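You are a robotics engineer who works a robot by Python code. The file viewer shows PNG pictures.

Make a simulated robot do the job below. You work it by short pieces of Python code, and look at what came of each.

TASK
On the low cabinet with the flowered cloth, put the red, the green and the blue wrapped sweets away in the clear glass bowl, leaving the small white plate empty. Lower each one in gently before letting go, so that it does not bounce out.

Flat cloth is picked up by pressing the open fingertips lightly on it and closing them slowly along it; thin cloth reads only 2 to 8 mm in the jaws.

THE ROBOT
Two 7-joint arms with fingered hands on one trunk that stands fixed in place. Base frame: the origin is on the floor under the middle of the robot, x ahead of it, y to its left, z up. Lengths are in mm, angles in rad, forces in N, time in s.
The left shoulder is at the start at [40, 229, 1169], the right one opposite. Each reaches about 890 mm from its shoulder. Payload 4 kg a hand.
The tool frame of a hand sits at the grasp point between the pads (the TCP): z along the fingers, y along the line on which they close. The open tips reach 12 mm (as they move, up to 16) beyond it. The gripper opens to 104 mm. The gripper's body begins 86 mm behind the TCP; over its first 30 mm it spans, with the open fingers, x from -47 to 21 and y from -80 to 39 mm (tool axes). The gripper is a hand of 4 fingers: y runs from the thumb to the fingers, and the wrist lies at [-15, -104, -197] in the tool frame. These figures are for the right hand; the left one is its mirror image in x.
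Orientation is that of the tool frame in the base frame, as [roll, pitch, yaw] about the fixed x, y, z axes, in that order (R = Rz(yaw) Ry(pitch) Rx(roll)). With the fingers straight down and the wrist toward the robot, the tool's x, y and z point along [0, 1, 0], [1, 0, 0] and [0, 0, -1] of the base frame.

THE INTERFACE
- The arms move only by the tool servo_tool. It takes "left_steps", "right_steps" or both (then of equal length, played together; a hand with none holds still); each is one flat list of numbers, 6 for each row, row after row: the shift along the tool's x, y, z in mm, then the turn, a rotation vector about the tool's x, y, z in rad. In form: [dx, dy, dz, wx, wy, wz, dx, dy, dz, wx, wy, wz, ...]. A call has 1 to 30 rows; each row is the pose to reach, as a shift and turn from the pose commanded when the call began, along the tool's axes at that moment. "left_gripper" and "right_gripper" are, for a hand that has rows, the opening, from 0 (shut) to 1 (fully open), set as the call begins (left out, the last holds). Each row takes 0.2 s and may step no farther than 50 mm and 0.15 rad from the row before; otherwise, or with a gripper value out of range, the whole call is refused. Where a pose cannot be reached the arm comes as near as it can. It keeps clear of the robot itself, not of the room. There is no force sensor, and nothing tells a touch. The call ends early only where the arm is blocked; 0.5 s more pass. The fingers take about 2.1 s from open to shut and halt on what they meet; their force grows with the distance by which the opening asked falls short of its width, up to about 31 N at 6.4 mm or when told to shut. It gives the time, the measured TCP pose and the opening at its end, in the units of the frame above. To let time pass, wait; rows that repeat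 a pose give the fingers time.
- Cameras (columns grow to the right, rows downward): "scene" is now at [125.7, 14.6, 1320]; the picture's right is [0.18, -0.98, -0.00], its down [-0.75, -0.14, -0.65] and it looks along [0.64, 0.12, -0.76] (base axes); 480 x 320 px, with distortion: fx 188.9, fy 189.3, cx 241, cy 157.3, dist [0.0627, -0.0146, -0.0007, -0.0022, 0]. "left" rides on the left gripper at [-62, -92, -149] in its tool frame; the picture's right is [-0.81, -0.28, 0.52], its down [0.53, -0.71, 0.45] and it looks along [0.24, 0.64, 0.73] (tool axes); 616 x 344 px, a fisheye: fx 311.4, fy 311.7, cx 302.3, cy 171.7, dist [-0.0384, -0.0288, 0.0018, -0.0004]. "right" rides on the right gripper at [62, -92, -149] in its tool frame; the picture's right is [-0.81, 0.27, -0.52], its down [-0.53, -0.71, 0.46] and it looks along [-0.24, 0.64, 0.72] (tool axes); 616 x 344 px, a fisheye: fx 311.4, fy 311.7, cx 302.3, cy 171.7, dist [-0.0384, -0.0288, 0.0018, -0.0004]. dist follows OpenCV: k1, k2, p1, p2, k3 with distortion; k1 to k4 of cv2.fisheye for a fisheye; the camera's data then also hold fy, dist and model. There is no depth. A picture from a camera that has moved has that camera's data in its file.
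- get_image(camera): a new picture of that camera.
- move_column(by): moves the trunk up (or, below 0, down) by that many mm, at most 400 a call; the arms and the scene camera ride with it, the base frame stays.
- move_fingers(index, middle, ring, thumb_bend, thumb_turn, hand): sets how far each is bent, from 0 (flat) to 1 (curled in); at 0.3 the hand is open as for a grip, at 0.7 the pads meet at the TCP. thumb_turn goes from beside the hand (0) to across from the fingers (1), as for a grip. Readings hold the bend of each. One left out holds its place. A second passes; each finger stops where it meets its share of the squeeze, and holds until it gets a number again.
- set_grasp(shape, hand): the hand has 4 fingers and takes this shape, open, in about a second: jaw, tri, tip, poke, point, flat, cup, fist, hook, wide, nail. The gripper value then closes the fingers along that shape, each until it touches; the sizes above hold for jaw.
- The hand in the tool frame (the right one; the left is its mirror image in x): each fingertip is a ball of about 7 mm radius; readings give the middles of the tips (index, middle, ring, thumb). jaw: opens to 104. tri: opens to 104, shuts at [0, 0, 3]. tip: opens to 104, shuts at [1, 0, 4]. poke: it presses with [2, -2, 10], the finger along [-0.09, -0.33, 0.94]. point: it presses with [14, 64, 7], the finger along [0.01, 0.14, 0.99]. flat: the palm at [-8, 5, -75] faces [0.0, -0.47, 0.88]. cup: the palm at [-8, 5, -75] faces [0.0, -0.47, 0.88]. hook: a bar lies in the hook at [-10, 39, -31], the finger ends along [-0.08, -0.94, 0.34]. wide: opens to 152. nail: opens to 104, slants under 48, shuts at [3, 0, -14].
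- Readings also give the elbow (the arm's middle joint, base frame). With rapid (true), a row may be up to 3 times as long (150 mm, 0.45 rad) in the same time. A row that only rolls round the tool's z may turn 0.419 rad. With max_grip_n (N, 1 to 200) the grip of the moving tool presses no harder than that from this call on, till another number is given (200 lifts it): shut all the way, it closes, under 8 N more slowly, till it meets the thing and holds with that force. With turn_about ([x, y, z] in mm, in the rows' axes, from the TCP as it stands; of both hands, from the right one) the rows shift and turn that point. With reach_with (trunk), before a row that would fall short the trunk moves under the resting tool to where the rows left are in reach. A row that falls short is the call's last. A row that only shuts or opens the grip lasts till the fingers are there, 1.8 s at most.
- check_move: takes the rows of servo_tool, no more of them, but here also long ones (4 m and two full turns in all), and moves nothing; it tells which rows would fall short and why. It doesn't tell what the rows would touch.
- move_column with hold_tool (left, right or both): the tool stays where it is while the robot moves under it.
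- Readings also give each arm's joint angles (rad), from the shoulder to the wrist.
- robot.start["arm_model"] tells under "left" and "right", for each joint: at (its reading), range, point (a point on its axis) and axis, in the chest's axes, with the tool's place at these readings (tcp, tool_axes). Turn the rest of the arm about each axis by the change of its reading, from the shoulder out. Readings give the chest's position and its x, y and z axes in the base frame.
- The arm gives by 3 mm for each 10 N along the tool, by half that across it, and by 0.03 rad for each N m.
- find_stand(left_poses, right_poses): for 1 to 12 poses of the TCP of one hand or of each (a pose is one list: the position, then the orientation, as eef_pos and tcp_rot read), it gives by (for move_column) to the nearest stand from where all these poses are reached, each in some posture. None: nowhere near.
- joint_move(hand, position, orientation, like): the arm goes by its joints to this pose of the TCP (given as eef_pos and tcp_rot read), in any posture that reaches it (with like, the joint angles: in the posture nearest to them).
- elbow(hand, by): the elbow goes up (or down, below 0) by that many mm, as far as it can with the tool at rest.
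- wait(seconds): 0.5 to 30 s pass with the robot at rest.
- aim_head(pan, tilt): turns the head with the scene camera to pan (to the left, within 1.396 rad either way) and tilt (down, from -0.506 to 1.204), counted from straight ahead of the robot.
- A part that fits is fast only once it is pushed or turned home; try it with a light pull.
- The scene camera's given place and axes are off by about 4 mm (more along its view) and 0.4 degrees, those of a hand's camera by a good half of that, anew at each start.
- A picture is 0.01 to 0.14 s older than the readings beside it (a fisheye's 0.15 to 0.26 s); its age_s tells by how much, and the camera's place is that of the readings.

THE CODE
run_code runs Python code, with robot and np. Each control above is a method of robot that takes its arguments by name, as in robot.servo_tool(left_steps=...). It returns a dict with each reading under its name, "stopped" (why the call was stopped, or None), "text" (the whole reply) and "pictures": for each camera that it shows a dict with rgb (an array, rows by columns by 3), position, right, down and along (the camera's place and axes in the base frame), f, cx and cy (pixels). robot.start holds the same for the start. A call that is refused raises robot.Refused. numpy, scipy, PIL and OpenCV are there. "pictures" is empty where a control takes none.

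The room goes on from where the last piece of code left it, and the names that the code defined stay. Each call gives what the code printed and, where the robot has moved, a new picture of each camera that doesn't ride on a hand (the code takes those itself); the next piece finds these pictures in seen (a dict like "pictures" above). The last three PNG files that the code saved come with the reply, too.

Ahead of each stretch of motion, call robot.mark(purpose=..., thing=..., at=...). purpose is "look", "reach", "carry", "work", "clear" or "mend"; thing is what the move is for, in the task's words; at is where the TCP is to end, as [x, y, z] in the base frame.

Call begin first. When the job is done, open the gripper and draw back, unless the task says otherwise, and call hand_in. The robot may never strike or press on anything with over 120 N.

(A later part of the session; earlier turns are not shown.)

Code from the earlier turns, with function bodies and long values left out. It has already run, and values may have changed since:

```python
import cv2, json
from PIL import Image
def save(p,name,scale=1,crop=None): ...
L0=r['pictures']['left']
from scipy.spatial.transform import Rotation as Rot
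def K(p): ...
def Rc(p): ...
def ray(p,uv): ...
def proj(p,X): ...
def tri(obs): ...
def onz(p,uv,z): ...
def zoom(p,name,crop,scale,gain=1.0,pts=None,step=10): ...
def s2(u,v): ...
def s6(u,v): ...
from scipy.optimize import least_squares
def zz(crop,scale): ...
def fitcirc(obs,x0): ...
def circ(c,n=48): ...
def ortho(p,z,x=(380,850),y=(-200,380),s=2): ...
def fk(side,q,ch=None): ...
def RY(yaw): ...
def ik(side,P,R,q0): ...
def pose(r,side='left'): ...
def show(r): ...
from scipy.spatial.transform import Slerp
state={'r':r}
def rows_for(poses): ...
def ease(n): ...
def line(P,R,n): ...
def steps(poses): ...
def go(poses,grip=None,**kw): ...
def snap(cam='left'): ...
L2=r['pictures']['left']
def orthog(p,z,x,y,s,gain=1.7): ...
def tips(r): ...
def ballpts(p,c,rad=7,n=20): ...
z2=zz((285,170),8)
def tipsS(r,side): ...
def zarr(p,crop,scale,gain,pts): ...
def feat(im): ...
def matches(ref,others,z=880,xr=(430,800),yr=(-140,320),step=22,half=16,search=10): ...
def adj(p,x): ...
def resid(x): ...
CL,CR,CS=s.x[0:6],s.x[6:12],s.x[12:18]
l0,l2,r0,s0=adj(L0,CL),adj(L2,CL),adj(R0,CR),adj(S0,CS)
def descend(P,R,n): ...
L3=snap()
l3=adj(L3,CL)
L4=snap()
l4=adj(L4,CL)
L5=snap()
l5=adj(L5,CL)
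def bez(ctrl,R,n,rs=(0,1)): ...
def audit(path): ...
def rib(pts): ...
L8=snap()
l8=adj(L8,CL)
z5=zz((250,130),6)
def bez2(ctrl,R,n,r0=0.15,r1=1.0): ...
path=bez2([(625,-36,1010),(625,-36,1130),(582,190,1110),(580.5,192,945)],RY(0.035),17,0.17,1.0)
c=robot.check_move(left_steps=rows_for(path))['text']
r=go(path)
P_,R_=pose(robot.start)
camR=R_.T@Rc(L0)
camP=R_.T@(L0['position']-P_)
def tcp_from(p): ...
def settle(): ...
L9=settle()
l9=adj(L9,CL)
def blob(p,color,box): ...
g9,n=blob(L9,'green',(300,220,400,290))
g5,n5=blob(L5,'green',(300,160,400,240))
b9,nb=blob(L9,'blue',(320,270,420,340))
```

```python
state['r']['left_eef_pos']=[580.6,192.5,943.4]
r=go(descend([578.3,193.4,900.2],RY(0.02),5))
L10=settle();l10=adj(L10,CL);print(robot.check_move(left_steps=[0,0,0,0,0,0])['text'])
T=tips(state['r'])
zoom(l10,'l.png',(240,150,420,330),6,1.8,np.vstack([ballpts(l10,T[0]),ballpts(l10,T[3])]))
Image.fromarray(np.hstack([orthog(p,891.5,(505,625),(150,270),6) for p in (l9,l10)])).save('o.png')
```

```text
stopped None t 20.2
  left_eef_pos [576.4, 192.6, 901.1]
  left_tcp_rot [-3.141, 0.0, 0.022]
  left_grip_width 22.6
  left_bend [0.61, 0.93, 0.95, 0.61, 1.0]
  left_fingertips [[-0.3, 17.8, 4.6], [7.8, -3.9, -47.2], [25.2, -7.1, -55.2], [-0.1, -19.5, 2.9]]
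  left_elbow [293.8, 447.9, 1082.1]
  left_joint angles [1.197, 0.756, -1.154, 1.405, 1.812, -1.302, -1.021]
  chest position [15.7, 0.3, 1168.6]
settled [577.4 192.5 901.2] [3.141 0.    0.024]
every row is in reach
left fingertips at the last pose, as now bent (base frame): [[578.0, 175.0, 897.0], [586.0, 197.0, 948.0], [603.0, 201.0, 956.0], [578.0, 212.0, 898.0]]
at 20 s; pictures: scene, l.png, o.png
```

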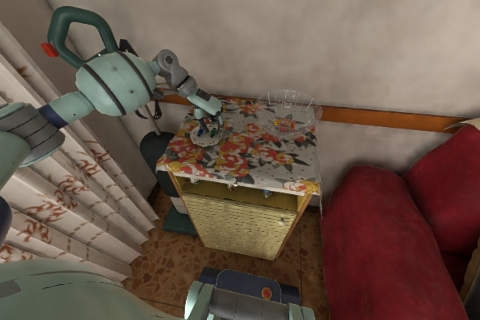

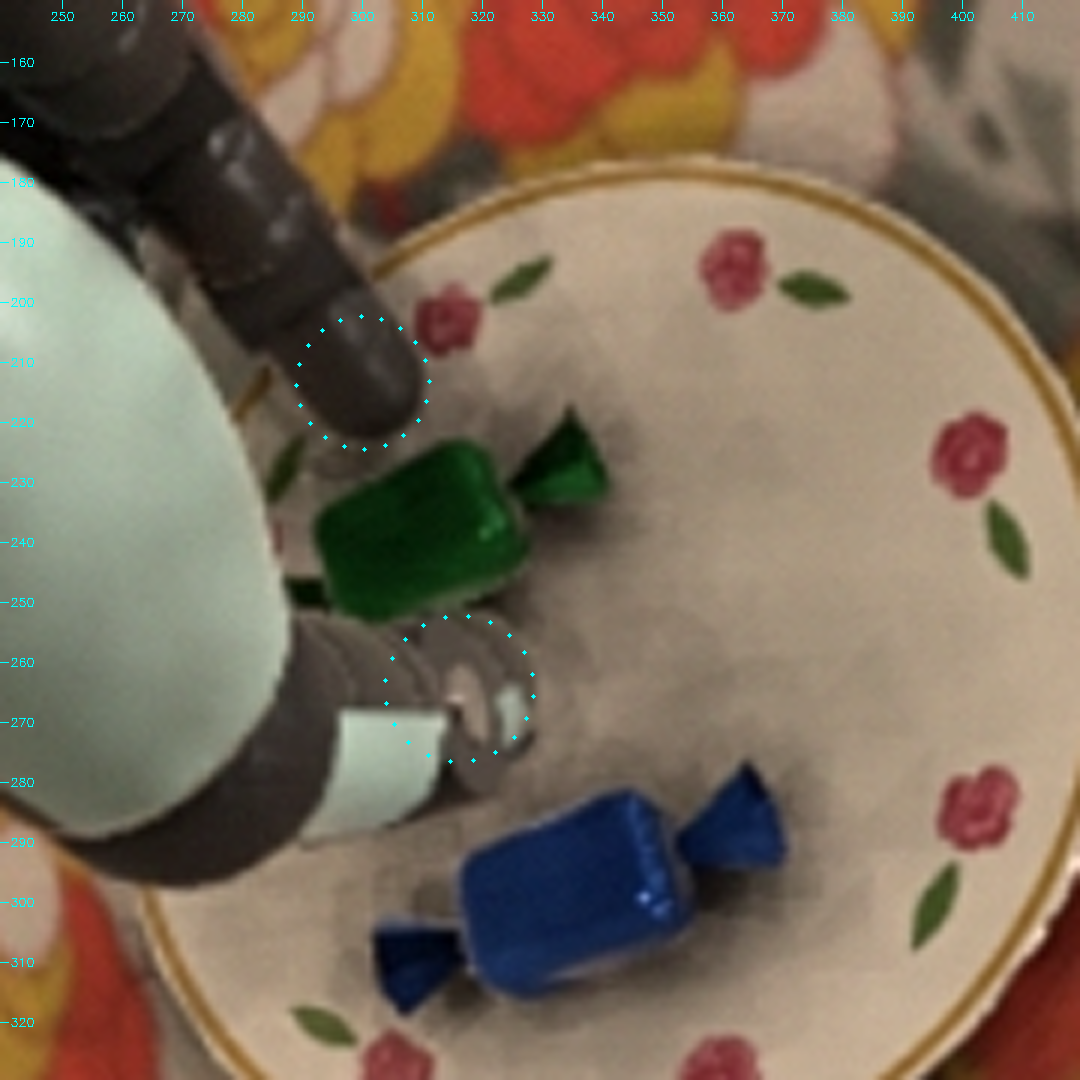

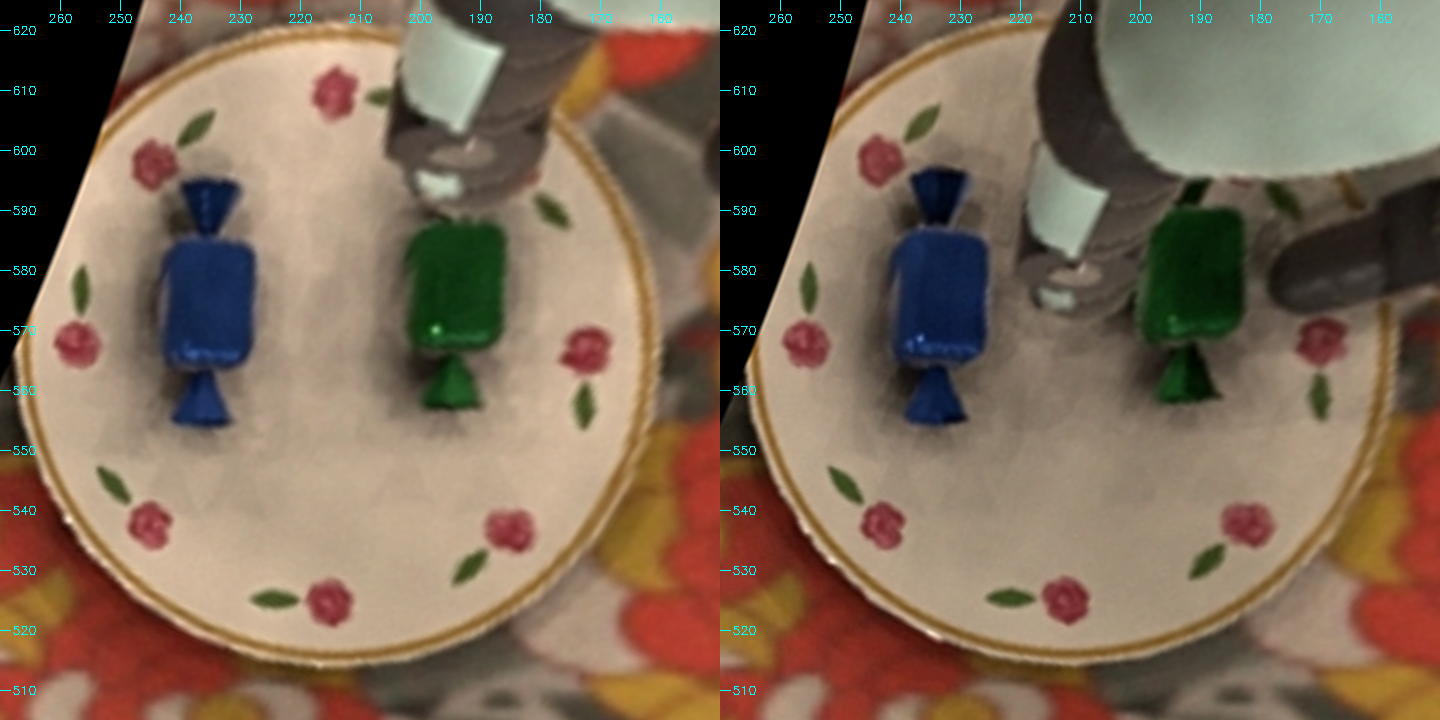

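```python
r=robot.servo_tool(left_steps=[0,0,0.7,0,0,0, 0,0,1.5,0,0,0, 0,0,2,0,0,0, 0,0,2,0,0,0],left_gripper=0,max_grip_n=6);state['r']=r;show(r)
L11=settle();l11=adj(L11,CL);T=tips(state['r'])
zoom(l11,'l.png',(240,150,420,330),6,1.8,np.vstack([ballpts(l11,T[0]),ballpts(l11,T[3])]))
S1=snap('scene');zoom(S1,'s.png',(250,85,330,145),12,1.4)
```

```text
stopped None t 21.8
  left_eef_pos [577.0, 192.4, 901.5]
  left_tcp_rot [-3.141, 0.0, 0.022]
  left_grip_width 10.0
  left_bend [0.65, 0.97, 1.0, 0.65, 1.0]
  left_fingertips [[-1.4, 11.4, 4.4], [8.2, -2.8, -53.8], [24.8, -6.7, -63.0], [-0.4, -14.9, 3.2]]
  left_elbow [296.5, 443.2, 1082.9]
  left_joint angles [1.196, 0.752, -1.152, 1.4, 1.81, -1.302, -1.025]
  chest position [15.2, 0.1, 1168.6]
settled [578.5 191.5 900.6] [ 3.141 -0.     0.024]
at 22 s; pictures: scene, l.png, s.png
```

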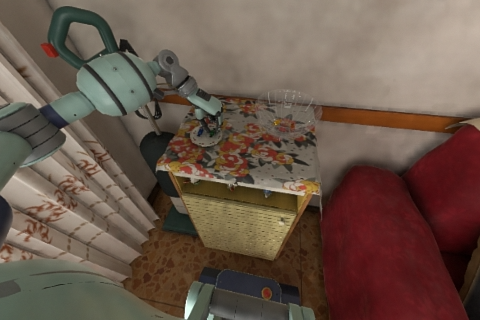

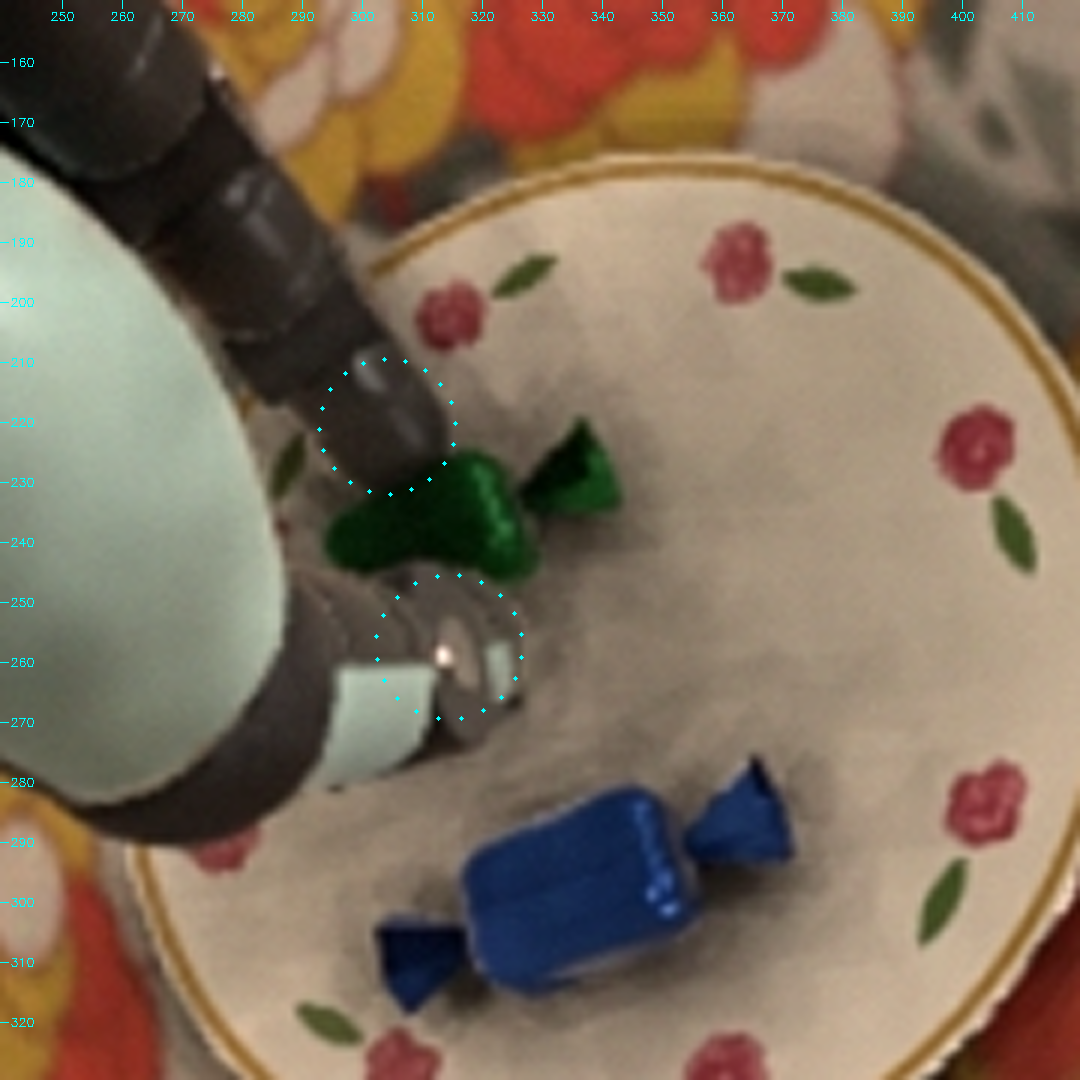

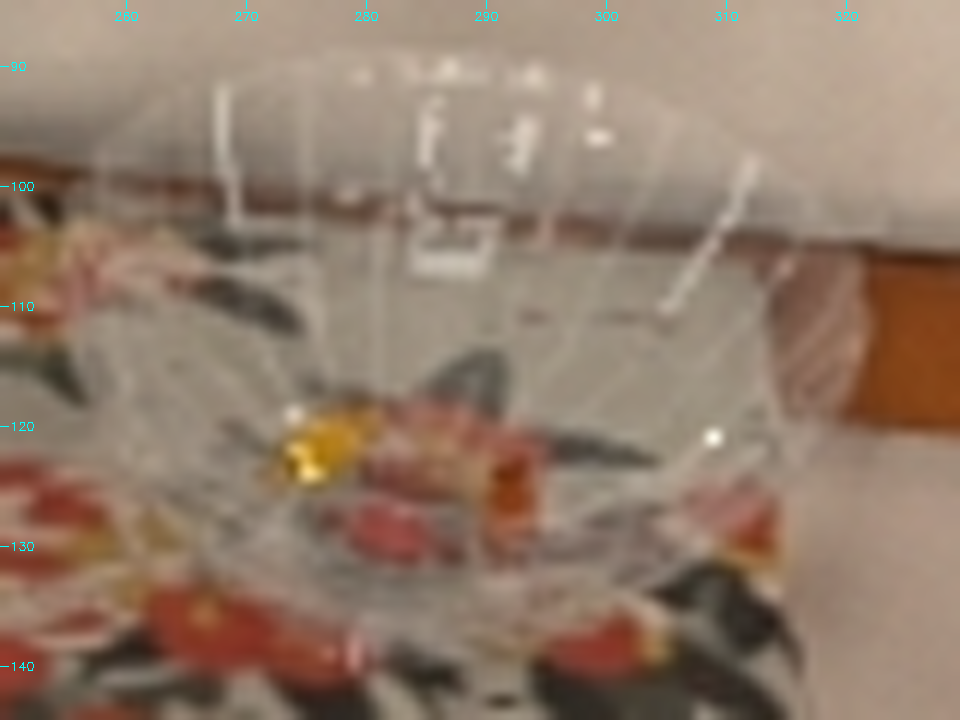

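```python
robot.mark(purpose='carry',thing='green wrapped sweet',at=[608,-30,918])
r=robot.servo_tool(left_steps=[0,0,-4,0,0,0, 0,0,-12,0,0,0, 0,0,-22,0,0,0, 0,0,-32,0,0,0]);state['r']=r;show(r)
L12=settle();l12=adj(L12,CL);T=tips(state['r'])
zoom(l12,'l.png',(240,150,420,330),6,1.8,np.vstack([ballpts(l12,T[0]),ballpts(l12,T[3])]))
z8=zz((240,130),5)
print('red in bowl',onz(l8,z8(380,545),902.5).round(1),'wing',onz(l8,z8(500,487),902.5).round(1))
print(robot.check_move(left_steps=[0,0,0,0,0,0])['text'])
```

```text
stopped None t 23.1
  left_eef_pos [578.7, 193.5, 929.8]
  left_tcp_rot [-3.141, 0.0, 0.022]
  left_grip_width 0.0
  left_bend [0.68, 0.93, 0.95, 0.69, 1.0]
  left_fingertips [[-0.9, 5.3, 4.2], [8.6, -2.6, -47.6], [25.1, -7.3, -55.5], [-0.2, -8.3, 2.7]]
  left_elbow [299.3, 447.2, 1099.7]
  left_joint angles [1.248, 0.764, -1.155, 1.421, 1.836, -1.333, -0.988]
  chest position [16.0, -0.0, 1170.9]
settled [576.7 192.8 931.2] [-3.141 -0.     0.022]
red in bowl [623.9 -37.  902.5] wing [619.3 -53.2 902.5]
every row is in reach
left fingertips at the last pose, as now bent (base frame): [[577.0, 188.0, 927.0], [587.0, 196.0, 978.0], [603.0, 201.0, 987.0], [578.0, 202.0, 928.0]]
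at 23 s; pictures: scene, l.png
```

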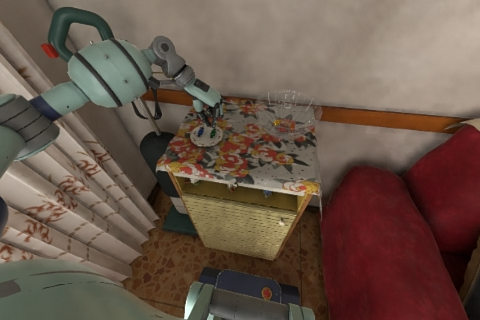

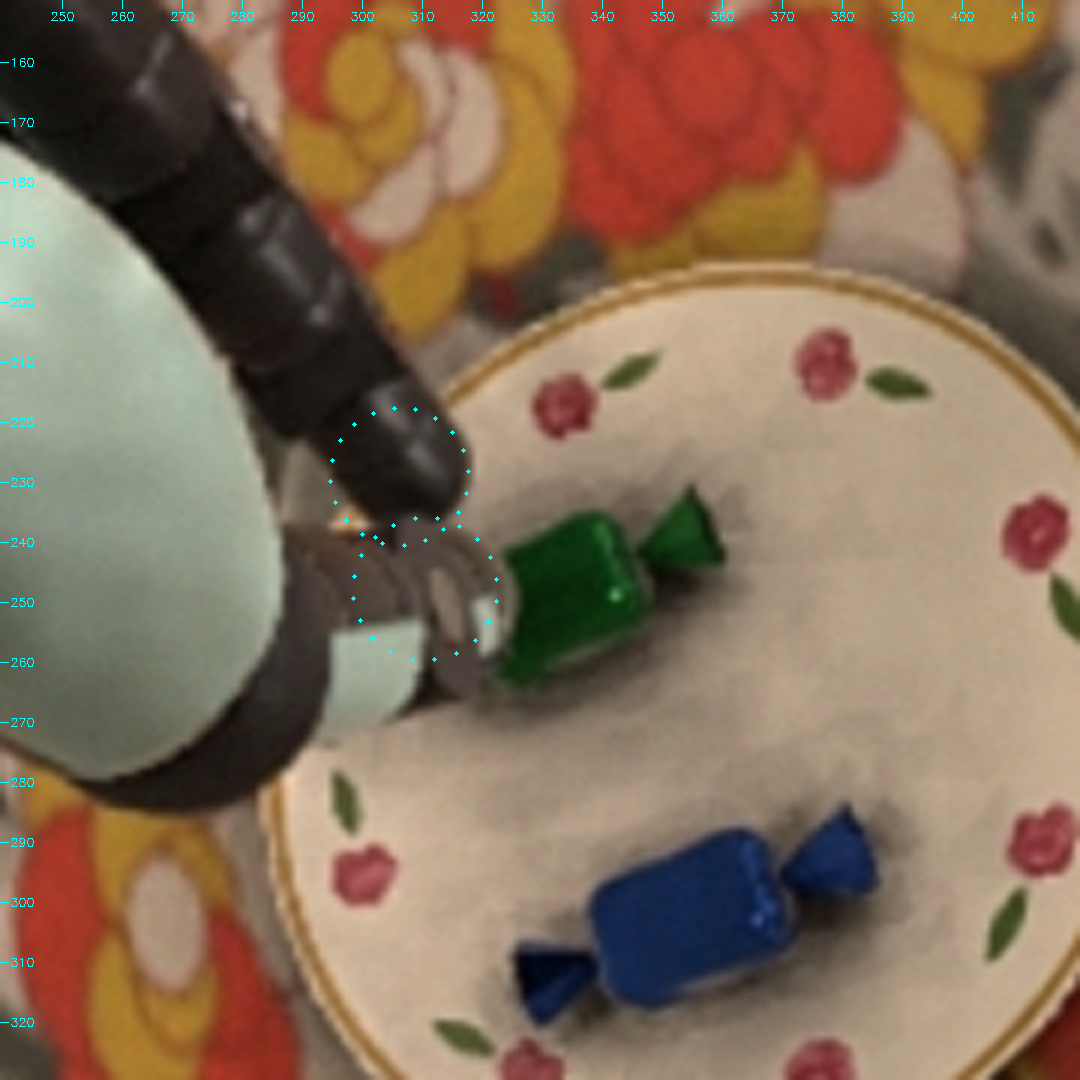

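```python
ZT=878.6
def hand_mask_ok(uv):
    u,v=uv
    if not(8<u<600 and 8<v<336):return False
    if np.hypot(u-302,v-172)>290:return False
    if u<335 and v>90+max(0,(u-230))*0.9 :return False
    return True
def refine(p,ref,xr=(440,790),yr=(-120,310)):
    q=p
    Mm=matches(ref,{'a':q},z=ZT,xr=xr,yr=yr,step=14,half=12,search=7)
    X=[];U=[]
    for uv,o in Mm:
        P=onz(ref,uv,ZT)
        if hand_mask_ok(o['a']) and hand_mask_ok(uv):X.append(P);U.append(o['a'])
    X=np.array(X);U=np.array(U)
    def mk(x):
        w=dict(p);w['position']=p['position']+x[:3];R=Rot.from_rotvec(x[3:]).as_matrix()@Rc(p);w['right'],w['down'],w['along']=R.T;return w
    s=least_squares(lambda x:np.r_[((proj(mk(x),X)-U)/0.6).ravel(),x[:3]/3,x[3:]/0.003],np.zeros(6),loss='soft_l1',x_scale=[1,1,1,.003,.003,.003])
    return mk(s.x),s.x,len(X),np.median(abs(s.fun))
RF={}
for nm,p,raw in [('l2',l2,L2),('l3',l3,L3),('l4',l4,L4),('l5',l5,L5),('l9',l9,L9),('l10',l10,L10),('l11',l11,L11),('l12',l12,L12)]:
    w,x,n,e=refine(p,l0);RF[nm]=w
    P,R=tcp_from(raw);Pn=w['position']+Rot.from_rotvec(x[3:]).as_matrix()@(P-p['position'])
    print(nm,n,round(e,2),x.round(4),'tcp',P.round(1),'->',Pn.round(1))
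z9=zz((240,150),6)
print('flower right',tri([(RF['l2'],z2(892,330)),(RF['l5'],z5(777,399)),(RF['l9'],z9(645,444)),(RF['l10'],z9(447,320)),(RF['l12'],z9(564,405))]))
print('flower near right',tri([(RF['l2'],z2(910,652)),(RF['l5'],z5(790,673)),(RF['l9'],z9(896,411)),(RF['l10'],z9(734,269)),(RF['l12'],z9(826,364))]))
print('flower near',tri([(RF['l2'],z2(679,918)),(RF['l5'],z5(593,901)),(RF['l10'],z9(970,454)),(RF['l12'],z9(1036,532))]))
print('flower far',tri([(RF['l2'],z2(385,223)),(RF['l5'],z5(362,323)),(RF['l9'],z9(447,886)),(RF['l12'],z9(364,875))]))
print('green',tri([(RF['l5'],z5(560,432)),(RF['l9'],g9),(RF['l10'],z9(421,531))]))
print('green near neck',tri([(RF['l5'],z5(600,515)),(RF['l9'],z9(712,595)),(RF['l10'],z9(513,492))]))
```

```text
l2 130 0.13 [-0.5203 -0.5608 -0.615   0.0013 -0.0025  0.0016] tcp [547.8 215.9 967.4] -> [547.5 215.7 967.1]
l3 124 0.14 [-2.411  -1.8765  0.6382  0.0014 -0.0022  0.0004] tcp [549.8 212.5 899.9] -> [547.7 210.8 900.8]
l4 124 0.17 [-0.7782 -1.3611  1.3201  0.0016 -0.0016  0.0022] tcp [548.3 211.8 897.6] -> [547.6 210.9 899.2]
l5 127 0.17 [ 0.0448 -0.5974 -1.5159 -0.     -0.001   0.0017] tcp [547.3 212.4 933.6] -> [547.4 211.9 932.2]
l9 82 0.2 [-1.0788 -1.593   3.4002 -0.0035 -0.0003  0.0173] tcp [580.2 192.5 942.4] -> [580.6 191.5 946.1]
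l10 104 0.21 [-0.0362  0.4625  0.0307 -0.003   0.0009 -0.0015] tcp [577.4 192.5 901.2] -> [577.1 192.4 901.4]
l11 105 0.19 [-0.4565  1.2399  0.134  -0.0021 -0.0001 -0.0005] tcp [578.5 191.5 900.6] -> [578.  192.4 900.9]
l12 108 0.18 [ 0.6433  0.3295 -0.8886 -0.0028 -0.0002  0.001 ] tcp [576.7 192.8 931.2] -> [577.5 192.7 930.6]
flower right (array([569.3, 166.7, 887.9]), [[0.2, 0.2], [-0.1, 0.3], [-0.1, -0.2], [-0.2, 0.0], [-0.2, 0.2]])
flower near right (array([538. , 179.6, 887.9]), [[0.3, 0.3], [-0.2, 0.1], [0.0, -0.0], [-0.2, -0.1], [-0.2, 0.2]])
flower near (array([525. , 210.7, 888. ]), [[0.4, 0.4], [-0.4, -0.0], [-0.3, -0.1], [-0.2, 0.2]])
flower far (array([613.1, 211.1, 887.9]), [[-0.0, 0.5], [0.2, 0.1], [-0.3, 0.0], [-0.4, -0.0]])
green (array([578.3, 191.4, 892.4]), [[0.1, 0.5], [0.1, -0.5], [-0.7, 0.6]])
green near neck (array([567.3, 191.3, 890.5]), [[-0.1, -0.4], [-0.0, 0.1], [0.5, -0.2]])
at 23 s; pictures: none, as the robot has not moved
```

```python
nk=onz(RF['l12'],z9(640,560),890.5);wg=onz(RF['l12'],z9(688,535),890.5);print(nk.round(1),wg.round(1))
print('before',onz(RF['l10'],z9(513,492),890.5).round(1),onz(RF['l10'],z9(567,465),890.5).round(1))
G=np.array([nk[0]+11+0.5,nk[1]+0.8+0.5]);print(G)
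def RT(yaw,a): return RY(yaw)@Rot.from_rotvec([a,0,0]).as_matrix()
robot.mark(purpose='mend',thing='green wrapped sweet',at=[float(G[0]),float(G[1]),899])
state['r']['left_eef_pos']=[577.5,193.3,931.1]
P0=np.array(state['r']['left_eef_pos']);Pg=np.array([G[0],G[1]+0.5,900.0]);Rg=RT(0.0,-0.085)
sl=Slerp([0,1],Rot.from_matrix([pose(state['r'])[1],Rg]))
path=[(np.r_[P0[:2]+(Pg-P0)[:2]*h,P0[2]+(Pg[2]-P0[2])*s],sl(h).as_matrix()) for s,h in [(0.04,.2),(0.15,.55),(0.35,.9),(0.6,1),(0.82,1),(0.95,1),(1,1)]]
r=go(path,grip=22/104)
L13=settle();l13=adj(L13,CL);print(robot.check_move(left_steps=[0,0,0,0,0,0])['text'])
def reg(raw):
    p=adj(raw,CL);w,x,n,e=refine(p,l0);P,R=tcp_from(raw);Pn=w['position']+Rot.from_rotvec(x[3:]).as_matrix()@(P-p['position']);print('registered tcp',Pn.round(1),n,round(e,2));return w
w13=reg(L13);T=tips(state['r'])
zoom(l13,'l.png',(240,150,420,330),6,1.8,np.vstack([ballpts(l13,T[0]),ballpts(l13,T[3])]))
Image.fromarray(np.hstack([orthog(p,888,(505,625),(150,270),6) for p in (RF['l12'],w13)])).save('o.png')
```

```text
[566.5 191.4 890.5] [560.1 191.4 890.5]
before [567.7 191.3 890.5] [561.3 191.6 890.5]
[577.96830933 192.6627633 ]
stopped None t 25.0
  left_eef_pos [579.2, 192.6, 900.5]
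  left_tcp_rot [3.055, 0.0, 0.004]
  left_grip_width 18.3
  left_bend [0.61, 0.93, 0.95, 0.63, 1.0]
  left_fingertips [[-1.4, 16.9, 4.0], [8.6, -2.6, -47.6], [24.6, -7.6, -55.1], [0.1, -18.6, 3.2]]
  left_elbow [293.4, 446.7, 1077.6]
  left_joint angles [1.159, 0.759, -1.115, 1.367, 1.887, -1.292, -1.112]
  chest position [15.9, -0.0, 1170.9]
settled [579.1 192.8 899.5] [ 3.053 -0.     0.002]
every row is in reach
left fingertips at the last pose, as now bent (base frame): [[578.0, 176.0, 897.0], [588.0, 200.0, 947.0], [604.0, 205.0, 954.0], [579.0, 211.0, 895.0]]
registered tcp [577.8 192.6 900.7] 107 0.21
at 25 s; pictures: scene, l.png, o.png
```

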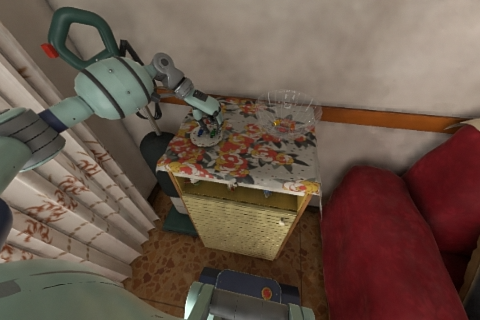

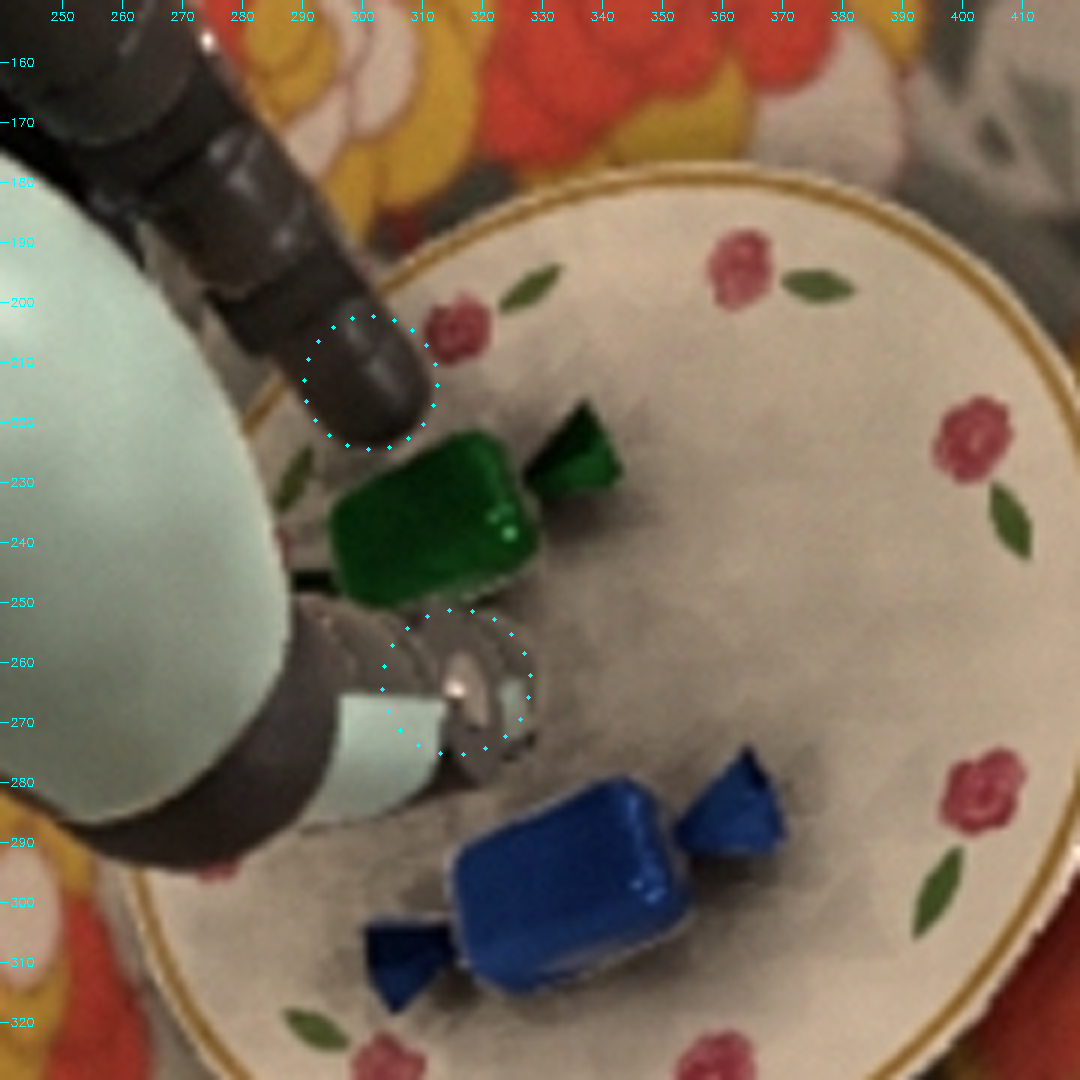

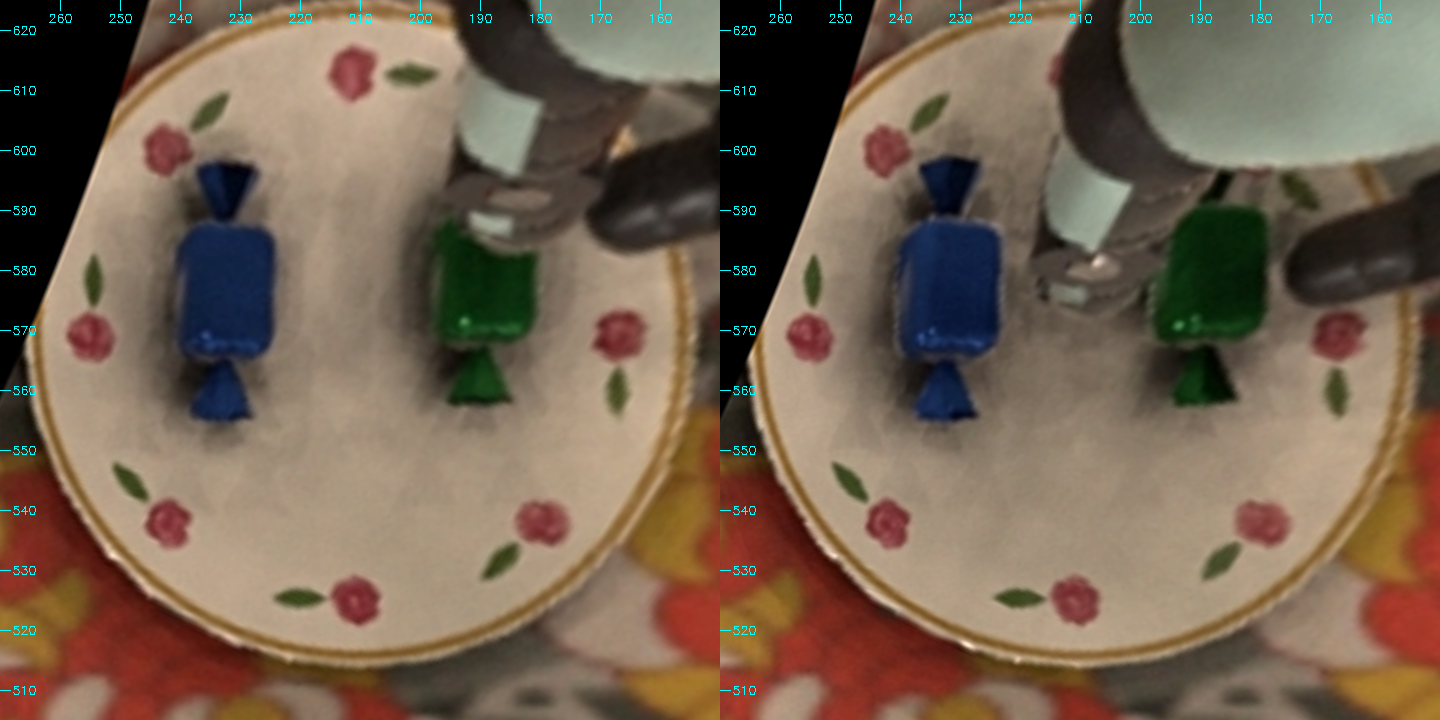

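```python
r=robot.servo_tool(left_steps=[0,-0.7,2.5,0,0,0]);state['r']=r;show(r)
L14=settle();w14=reg(L14)
r=robot.servo_tool(left_steps=[0,0,0,0,0,0],left_gripper=0,max_grip_n=6);state['r']=r;show(r)
L15=settle();w15=reg(L15);l15=adj(L15,CL);T=tips(state['r'])
zoom(l15,'l.png',(240,150,420,330),6,1.8,np.vstack([ballpts(l15,T[0]),ballpts(l15,T[3])]))
Image.fromarray(np.hstack([orthog(p,888,(505,625),(150,270),6) for p in (w14,w15)])).save('o.png')
```

```text
stopped None t 25.3
  left_eef_pos [578.6, 193.5, 898.9]
  left_tcp_rot [3.055, -0.002, 0.004]
  left_grip_width 18.3
  left_bend [0.61, 0.93, 0.95, 0.63, 1.0]
  left_fingertips [[-1.4, 16.9, 4.0], [8.6, -2.6, -47.6], [24.6, -7.6, -55.1], [0.0, -18.0, 2.8]]
  left_elbow [292.8, 447.0, 1074.6]
  left_joint angles [1.157, 0.761, -1.115, 1.367, 1.887, -1.292, -1.114]
  chest position [15.8, -0.1, 1171.0]
settled [578.7 193.7 899.9] [ 3.055 -0.001  0.004]
registered tcp [578.5 192.7 900.5] 106 0.2
stopped None t 26.4
  left_eef_pos [578.5, 194.0, 898.6]
  left_tcp_rot [3.057, -0.002, 0.004]
  left_grip_width 7.2
  left_bend [0.65, 0.95, 0.97, 0.67, 1.0]
  left_fingertips [[-0.6, 12.9, 5.2], [9.2, -2.9, -49.7], [24.7, -6.9, -59.6], [-0.2, -13.4, 2.7]]
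  left_elbow [292.8, 447.0, 1074.6]
  left_joint angles [1.157, 0.761, -1.115, 1.368, 1.885, -1.292, -1.114]
  chest position [15.6, 0.1, 1170.9]
settled [578.5 194.2 899.6] [ 3.057 -0.002  0.005]
registered tcp [578.1 193.6 899.4] 107 0.22
at 26 s; pictures: scene, l.png, o.png
```

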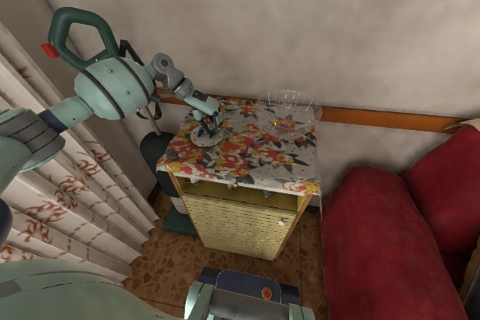

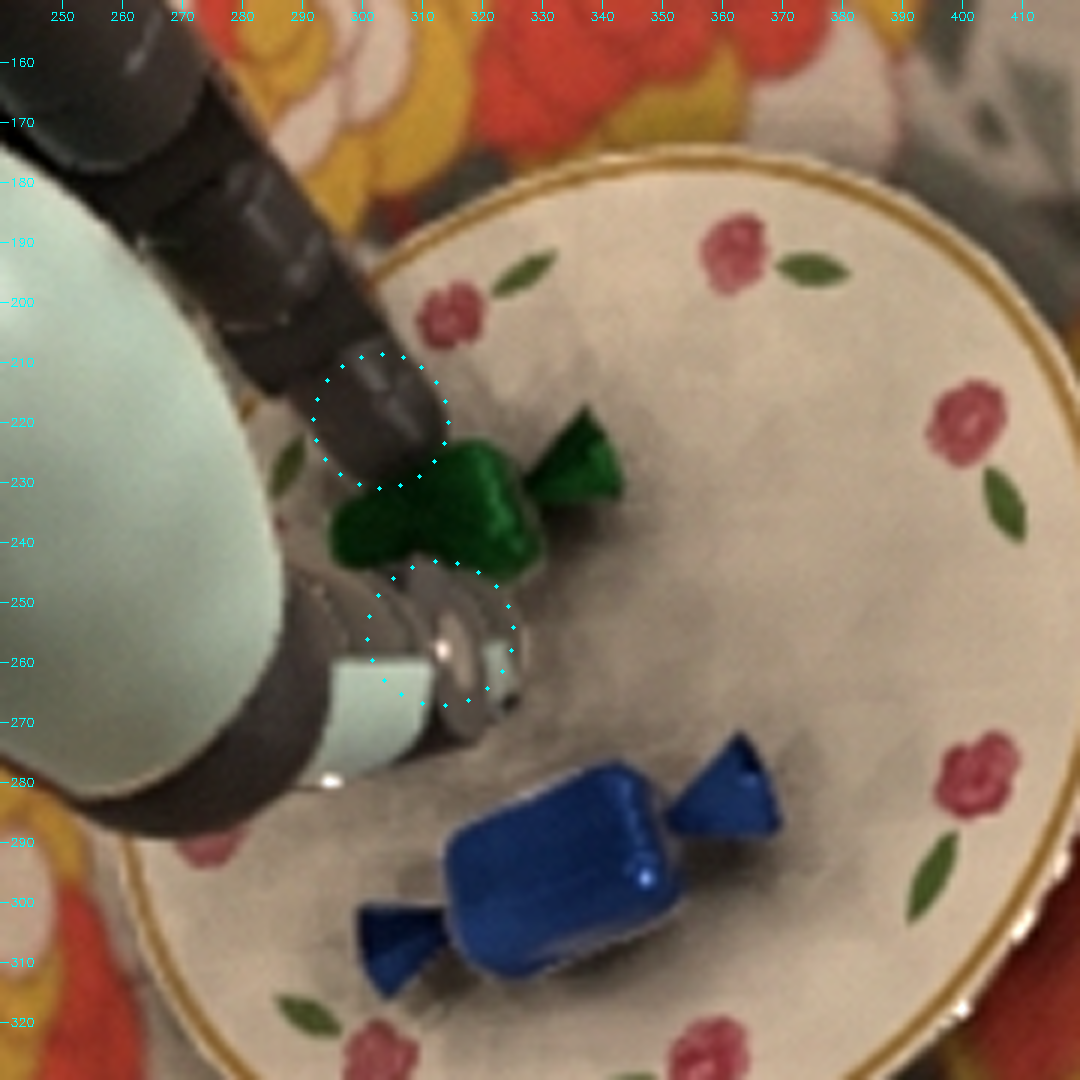

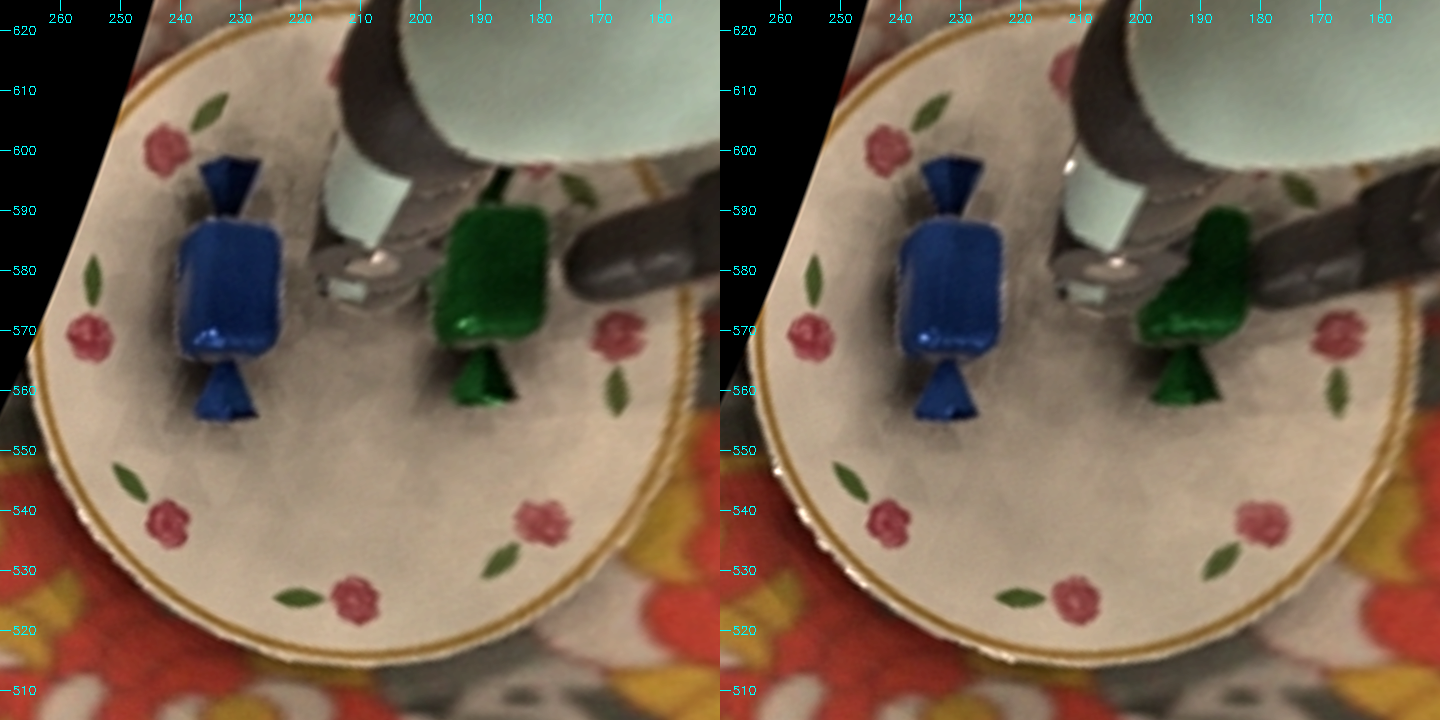

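```python
robot.mark(purpose='carry',thing='green wrapped sweet',at=[608,-30,918])
Rn=pose(state['r'])[1];up=Rn.T@np.array([0,0,1.])
rows=[]
for h in (3,8,14,20): rows+=[float(v) for v in up*h]+[0,0,0]
r=robot.servo_tool(left_steps=rows);state['r']=r;show(r)
L16=settle();l16=adj(L16,CL);T=tips(state['r'])
zoom(l16,'l.png',(240,150,420,330),6,1.8,np.vstack([ballpts(l16,T[0]),ballpts(l16,T[3])]))
```

```text
stopped None t 27.7
  left_eef_pos [578.8, 194.0, 917.6]
  left_tcp_rot [3.055, 0.0, 0.004]
  left_grip_width 6.6
  left_bend [0.65, 1.0, 1.0, 0.67, 1.0]
  left_fingertips [[-0.6, 12.9, 5.2], [8.5, -1.8, -58.8], [25.3, -4.7, -65.5], [-0.2, -13.4, 2.7]]
  left_elbow [289.1, 447.2, 1084.2]
  left_joint angles [1.18, 0.766, -1.101, 1.381, 1.89, -1.316, -1.086]
  chest position [15.9, 0.1, 1170.9]
settled [577.8 192.2 916.9] [ 3.053 -0.001  0.005]
at 28 s; pictures: scene, l.png
```

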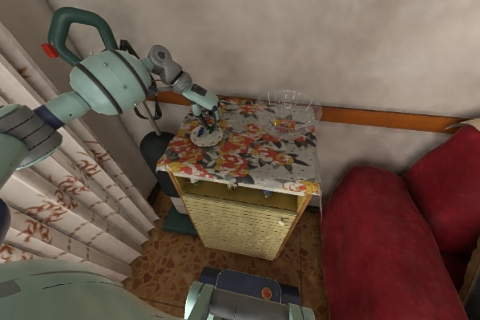

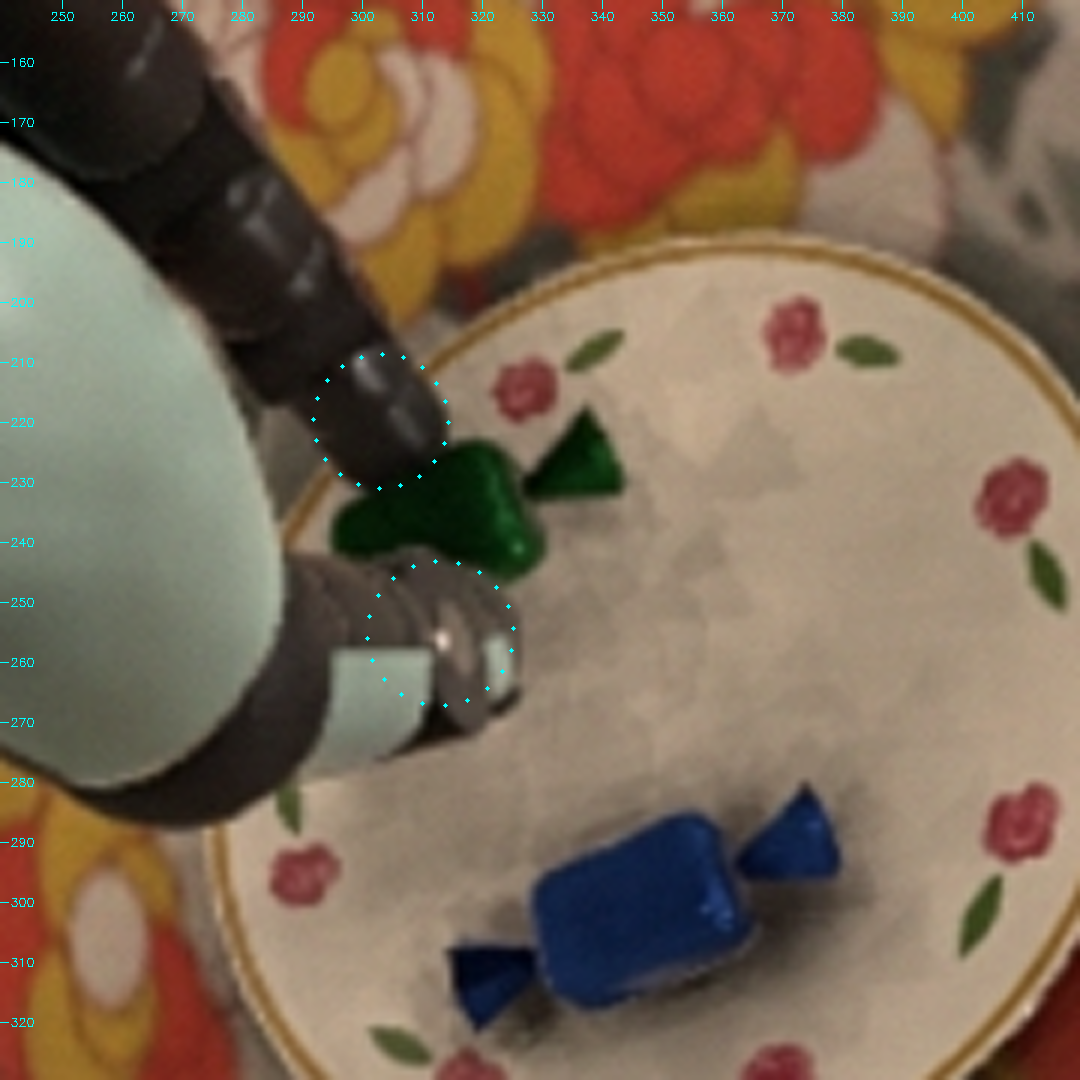

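```python
A=snap()
r=robot.wait(seconds=1.5);state['r']=r;show(r)
B=snap()
crop=(280,200,360,280)
Image.fromarray(np.hstack([zarr(p,crop,6,2.2,None) for p in (L5,A,B)])).save('l.png')
for nm,p in (('L15',L15),('L16',L16),('A',A),('B',B)):
    im=p['rgb'].astype(float);m=((im[...,1]>im[...,0]*1.3)&(im[...,1]>im[...,2]*1.3))[212:238,327:348];v,u=np.nonzero(m)
    t=im[250:280,290:312].mean(2)[:,10];print(nm,(u.mean()+327).round(2),(v.mean()+212).round(2),len(u),np.round(t[3:14]))
```

```text
stopped None t 29.2
  left_eef_pos [578.6, 193.8, 917.5]
  left_tcp_rot [3.055, 0.0, 0.004]
  left_grip_width 6.6
  left_bend [0.65, 1.0, 1.0, 0.67, 1.0]
  left_fingertips [[-0.6, 12.9, 5.2], [8.5, -1.8, -58.8], [25.3, -4.7, -65.5], [-0.2, -13.4, 2.7]]
  left_elbow [289.1, 447.2, 1084.2]
  left_joint angles [1.18, 0.766, -1.101, 1.382, 1.89, -1.316, -1.086]
  chest position [16.0, -0.0, 1170.9]
L15 335.06 228.22 155 [ 42.  43.  40.  41.  41.  39.  53.  76. 101. 101.  99.]
L16 335.57 227.6 126 [33. 33. 33. 31. 35. 60. 76. 81. 79. 78. 79.]
A 335.55 227.71 121 [35. 35. 35. 33. 35. 61. 77. 83. 82. 82. 79.]
B 335.61 227.68 122 [35. 35. 33. 33. 34. 62. 80. 85. 85. 85. 83.]
at 29 s; pictures: scene, t.png, l.png
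```

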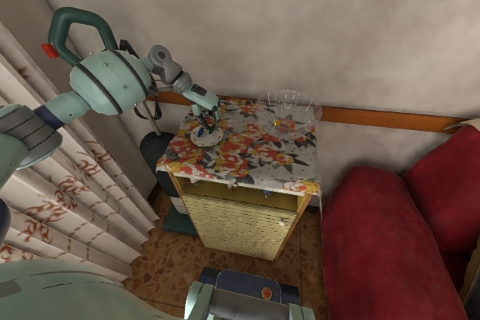

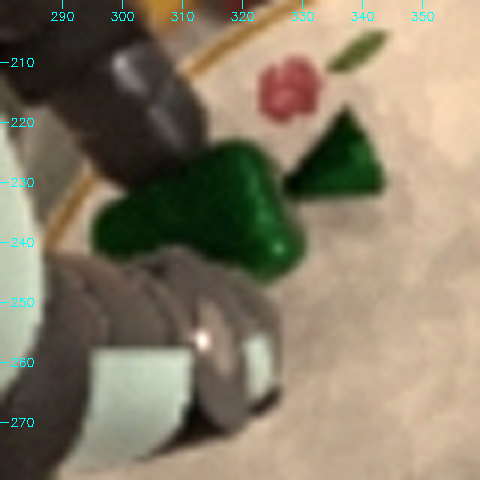

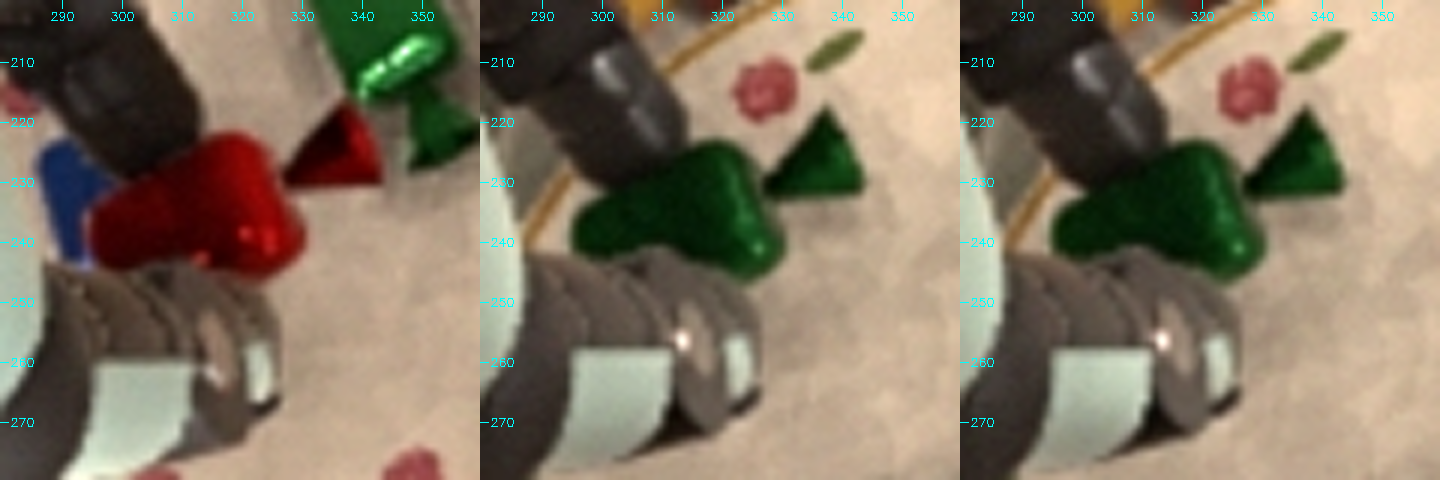

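```python
S2=snap('scene');s2_=adj(S2,CS);P,R=pose(state['r'])
ys=np.arange(-130,90,0.25);zs=np.arange(-200,30,0.25)
Yg,Zg=np.meshgrid(ys,zs);pts=P+np.stack([0*Yg.ravel(),Yg.ravel(),Zg.ravel()],1)@R.T
uv=proj(s2_,pts).astype(np.float32).reshape(Yg.shape+(2,))
im=np.clip(cv2.remap(S2['rgb'],uv[...,0],uv[...,1],cv2.INTER_CUBIC)*1.4,0,255).astype(np.uint8).copy()
for y in range(-120,90,20):
    u=int((y+130)*4);cv2.putText(im,str(y),(u-12,14),0,.45,(0,255,255),1)
    for z in range(-180,30,20): cv2.circle(im,(u,int((z+200)*4)),2,(0,255,255),-1)
for z in range(-180,30,20): cv2.putText(im,str(z),(2,int((z+200)*4)+4),0,.45,(0,255,255),1)
Image.fromarray(im).save('s.png')
RH=snap('right');save(RH,'r.png',2)
```

```text
at 29 s; pictures: s.png, r.png
```

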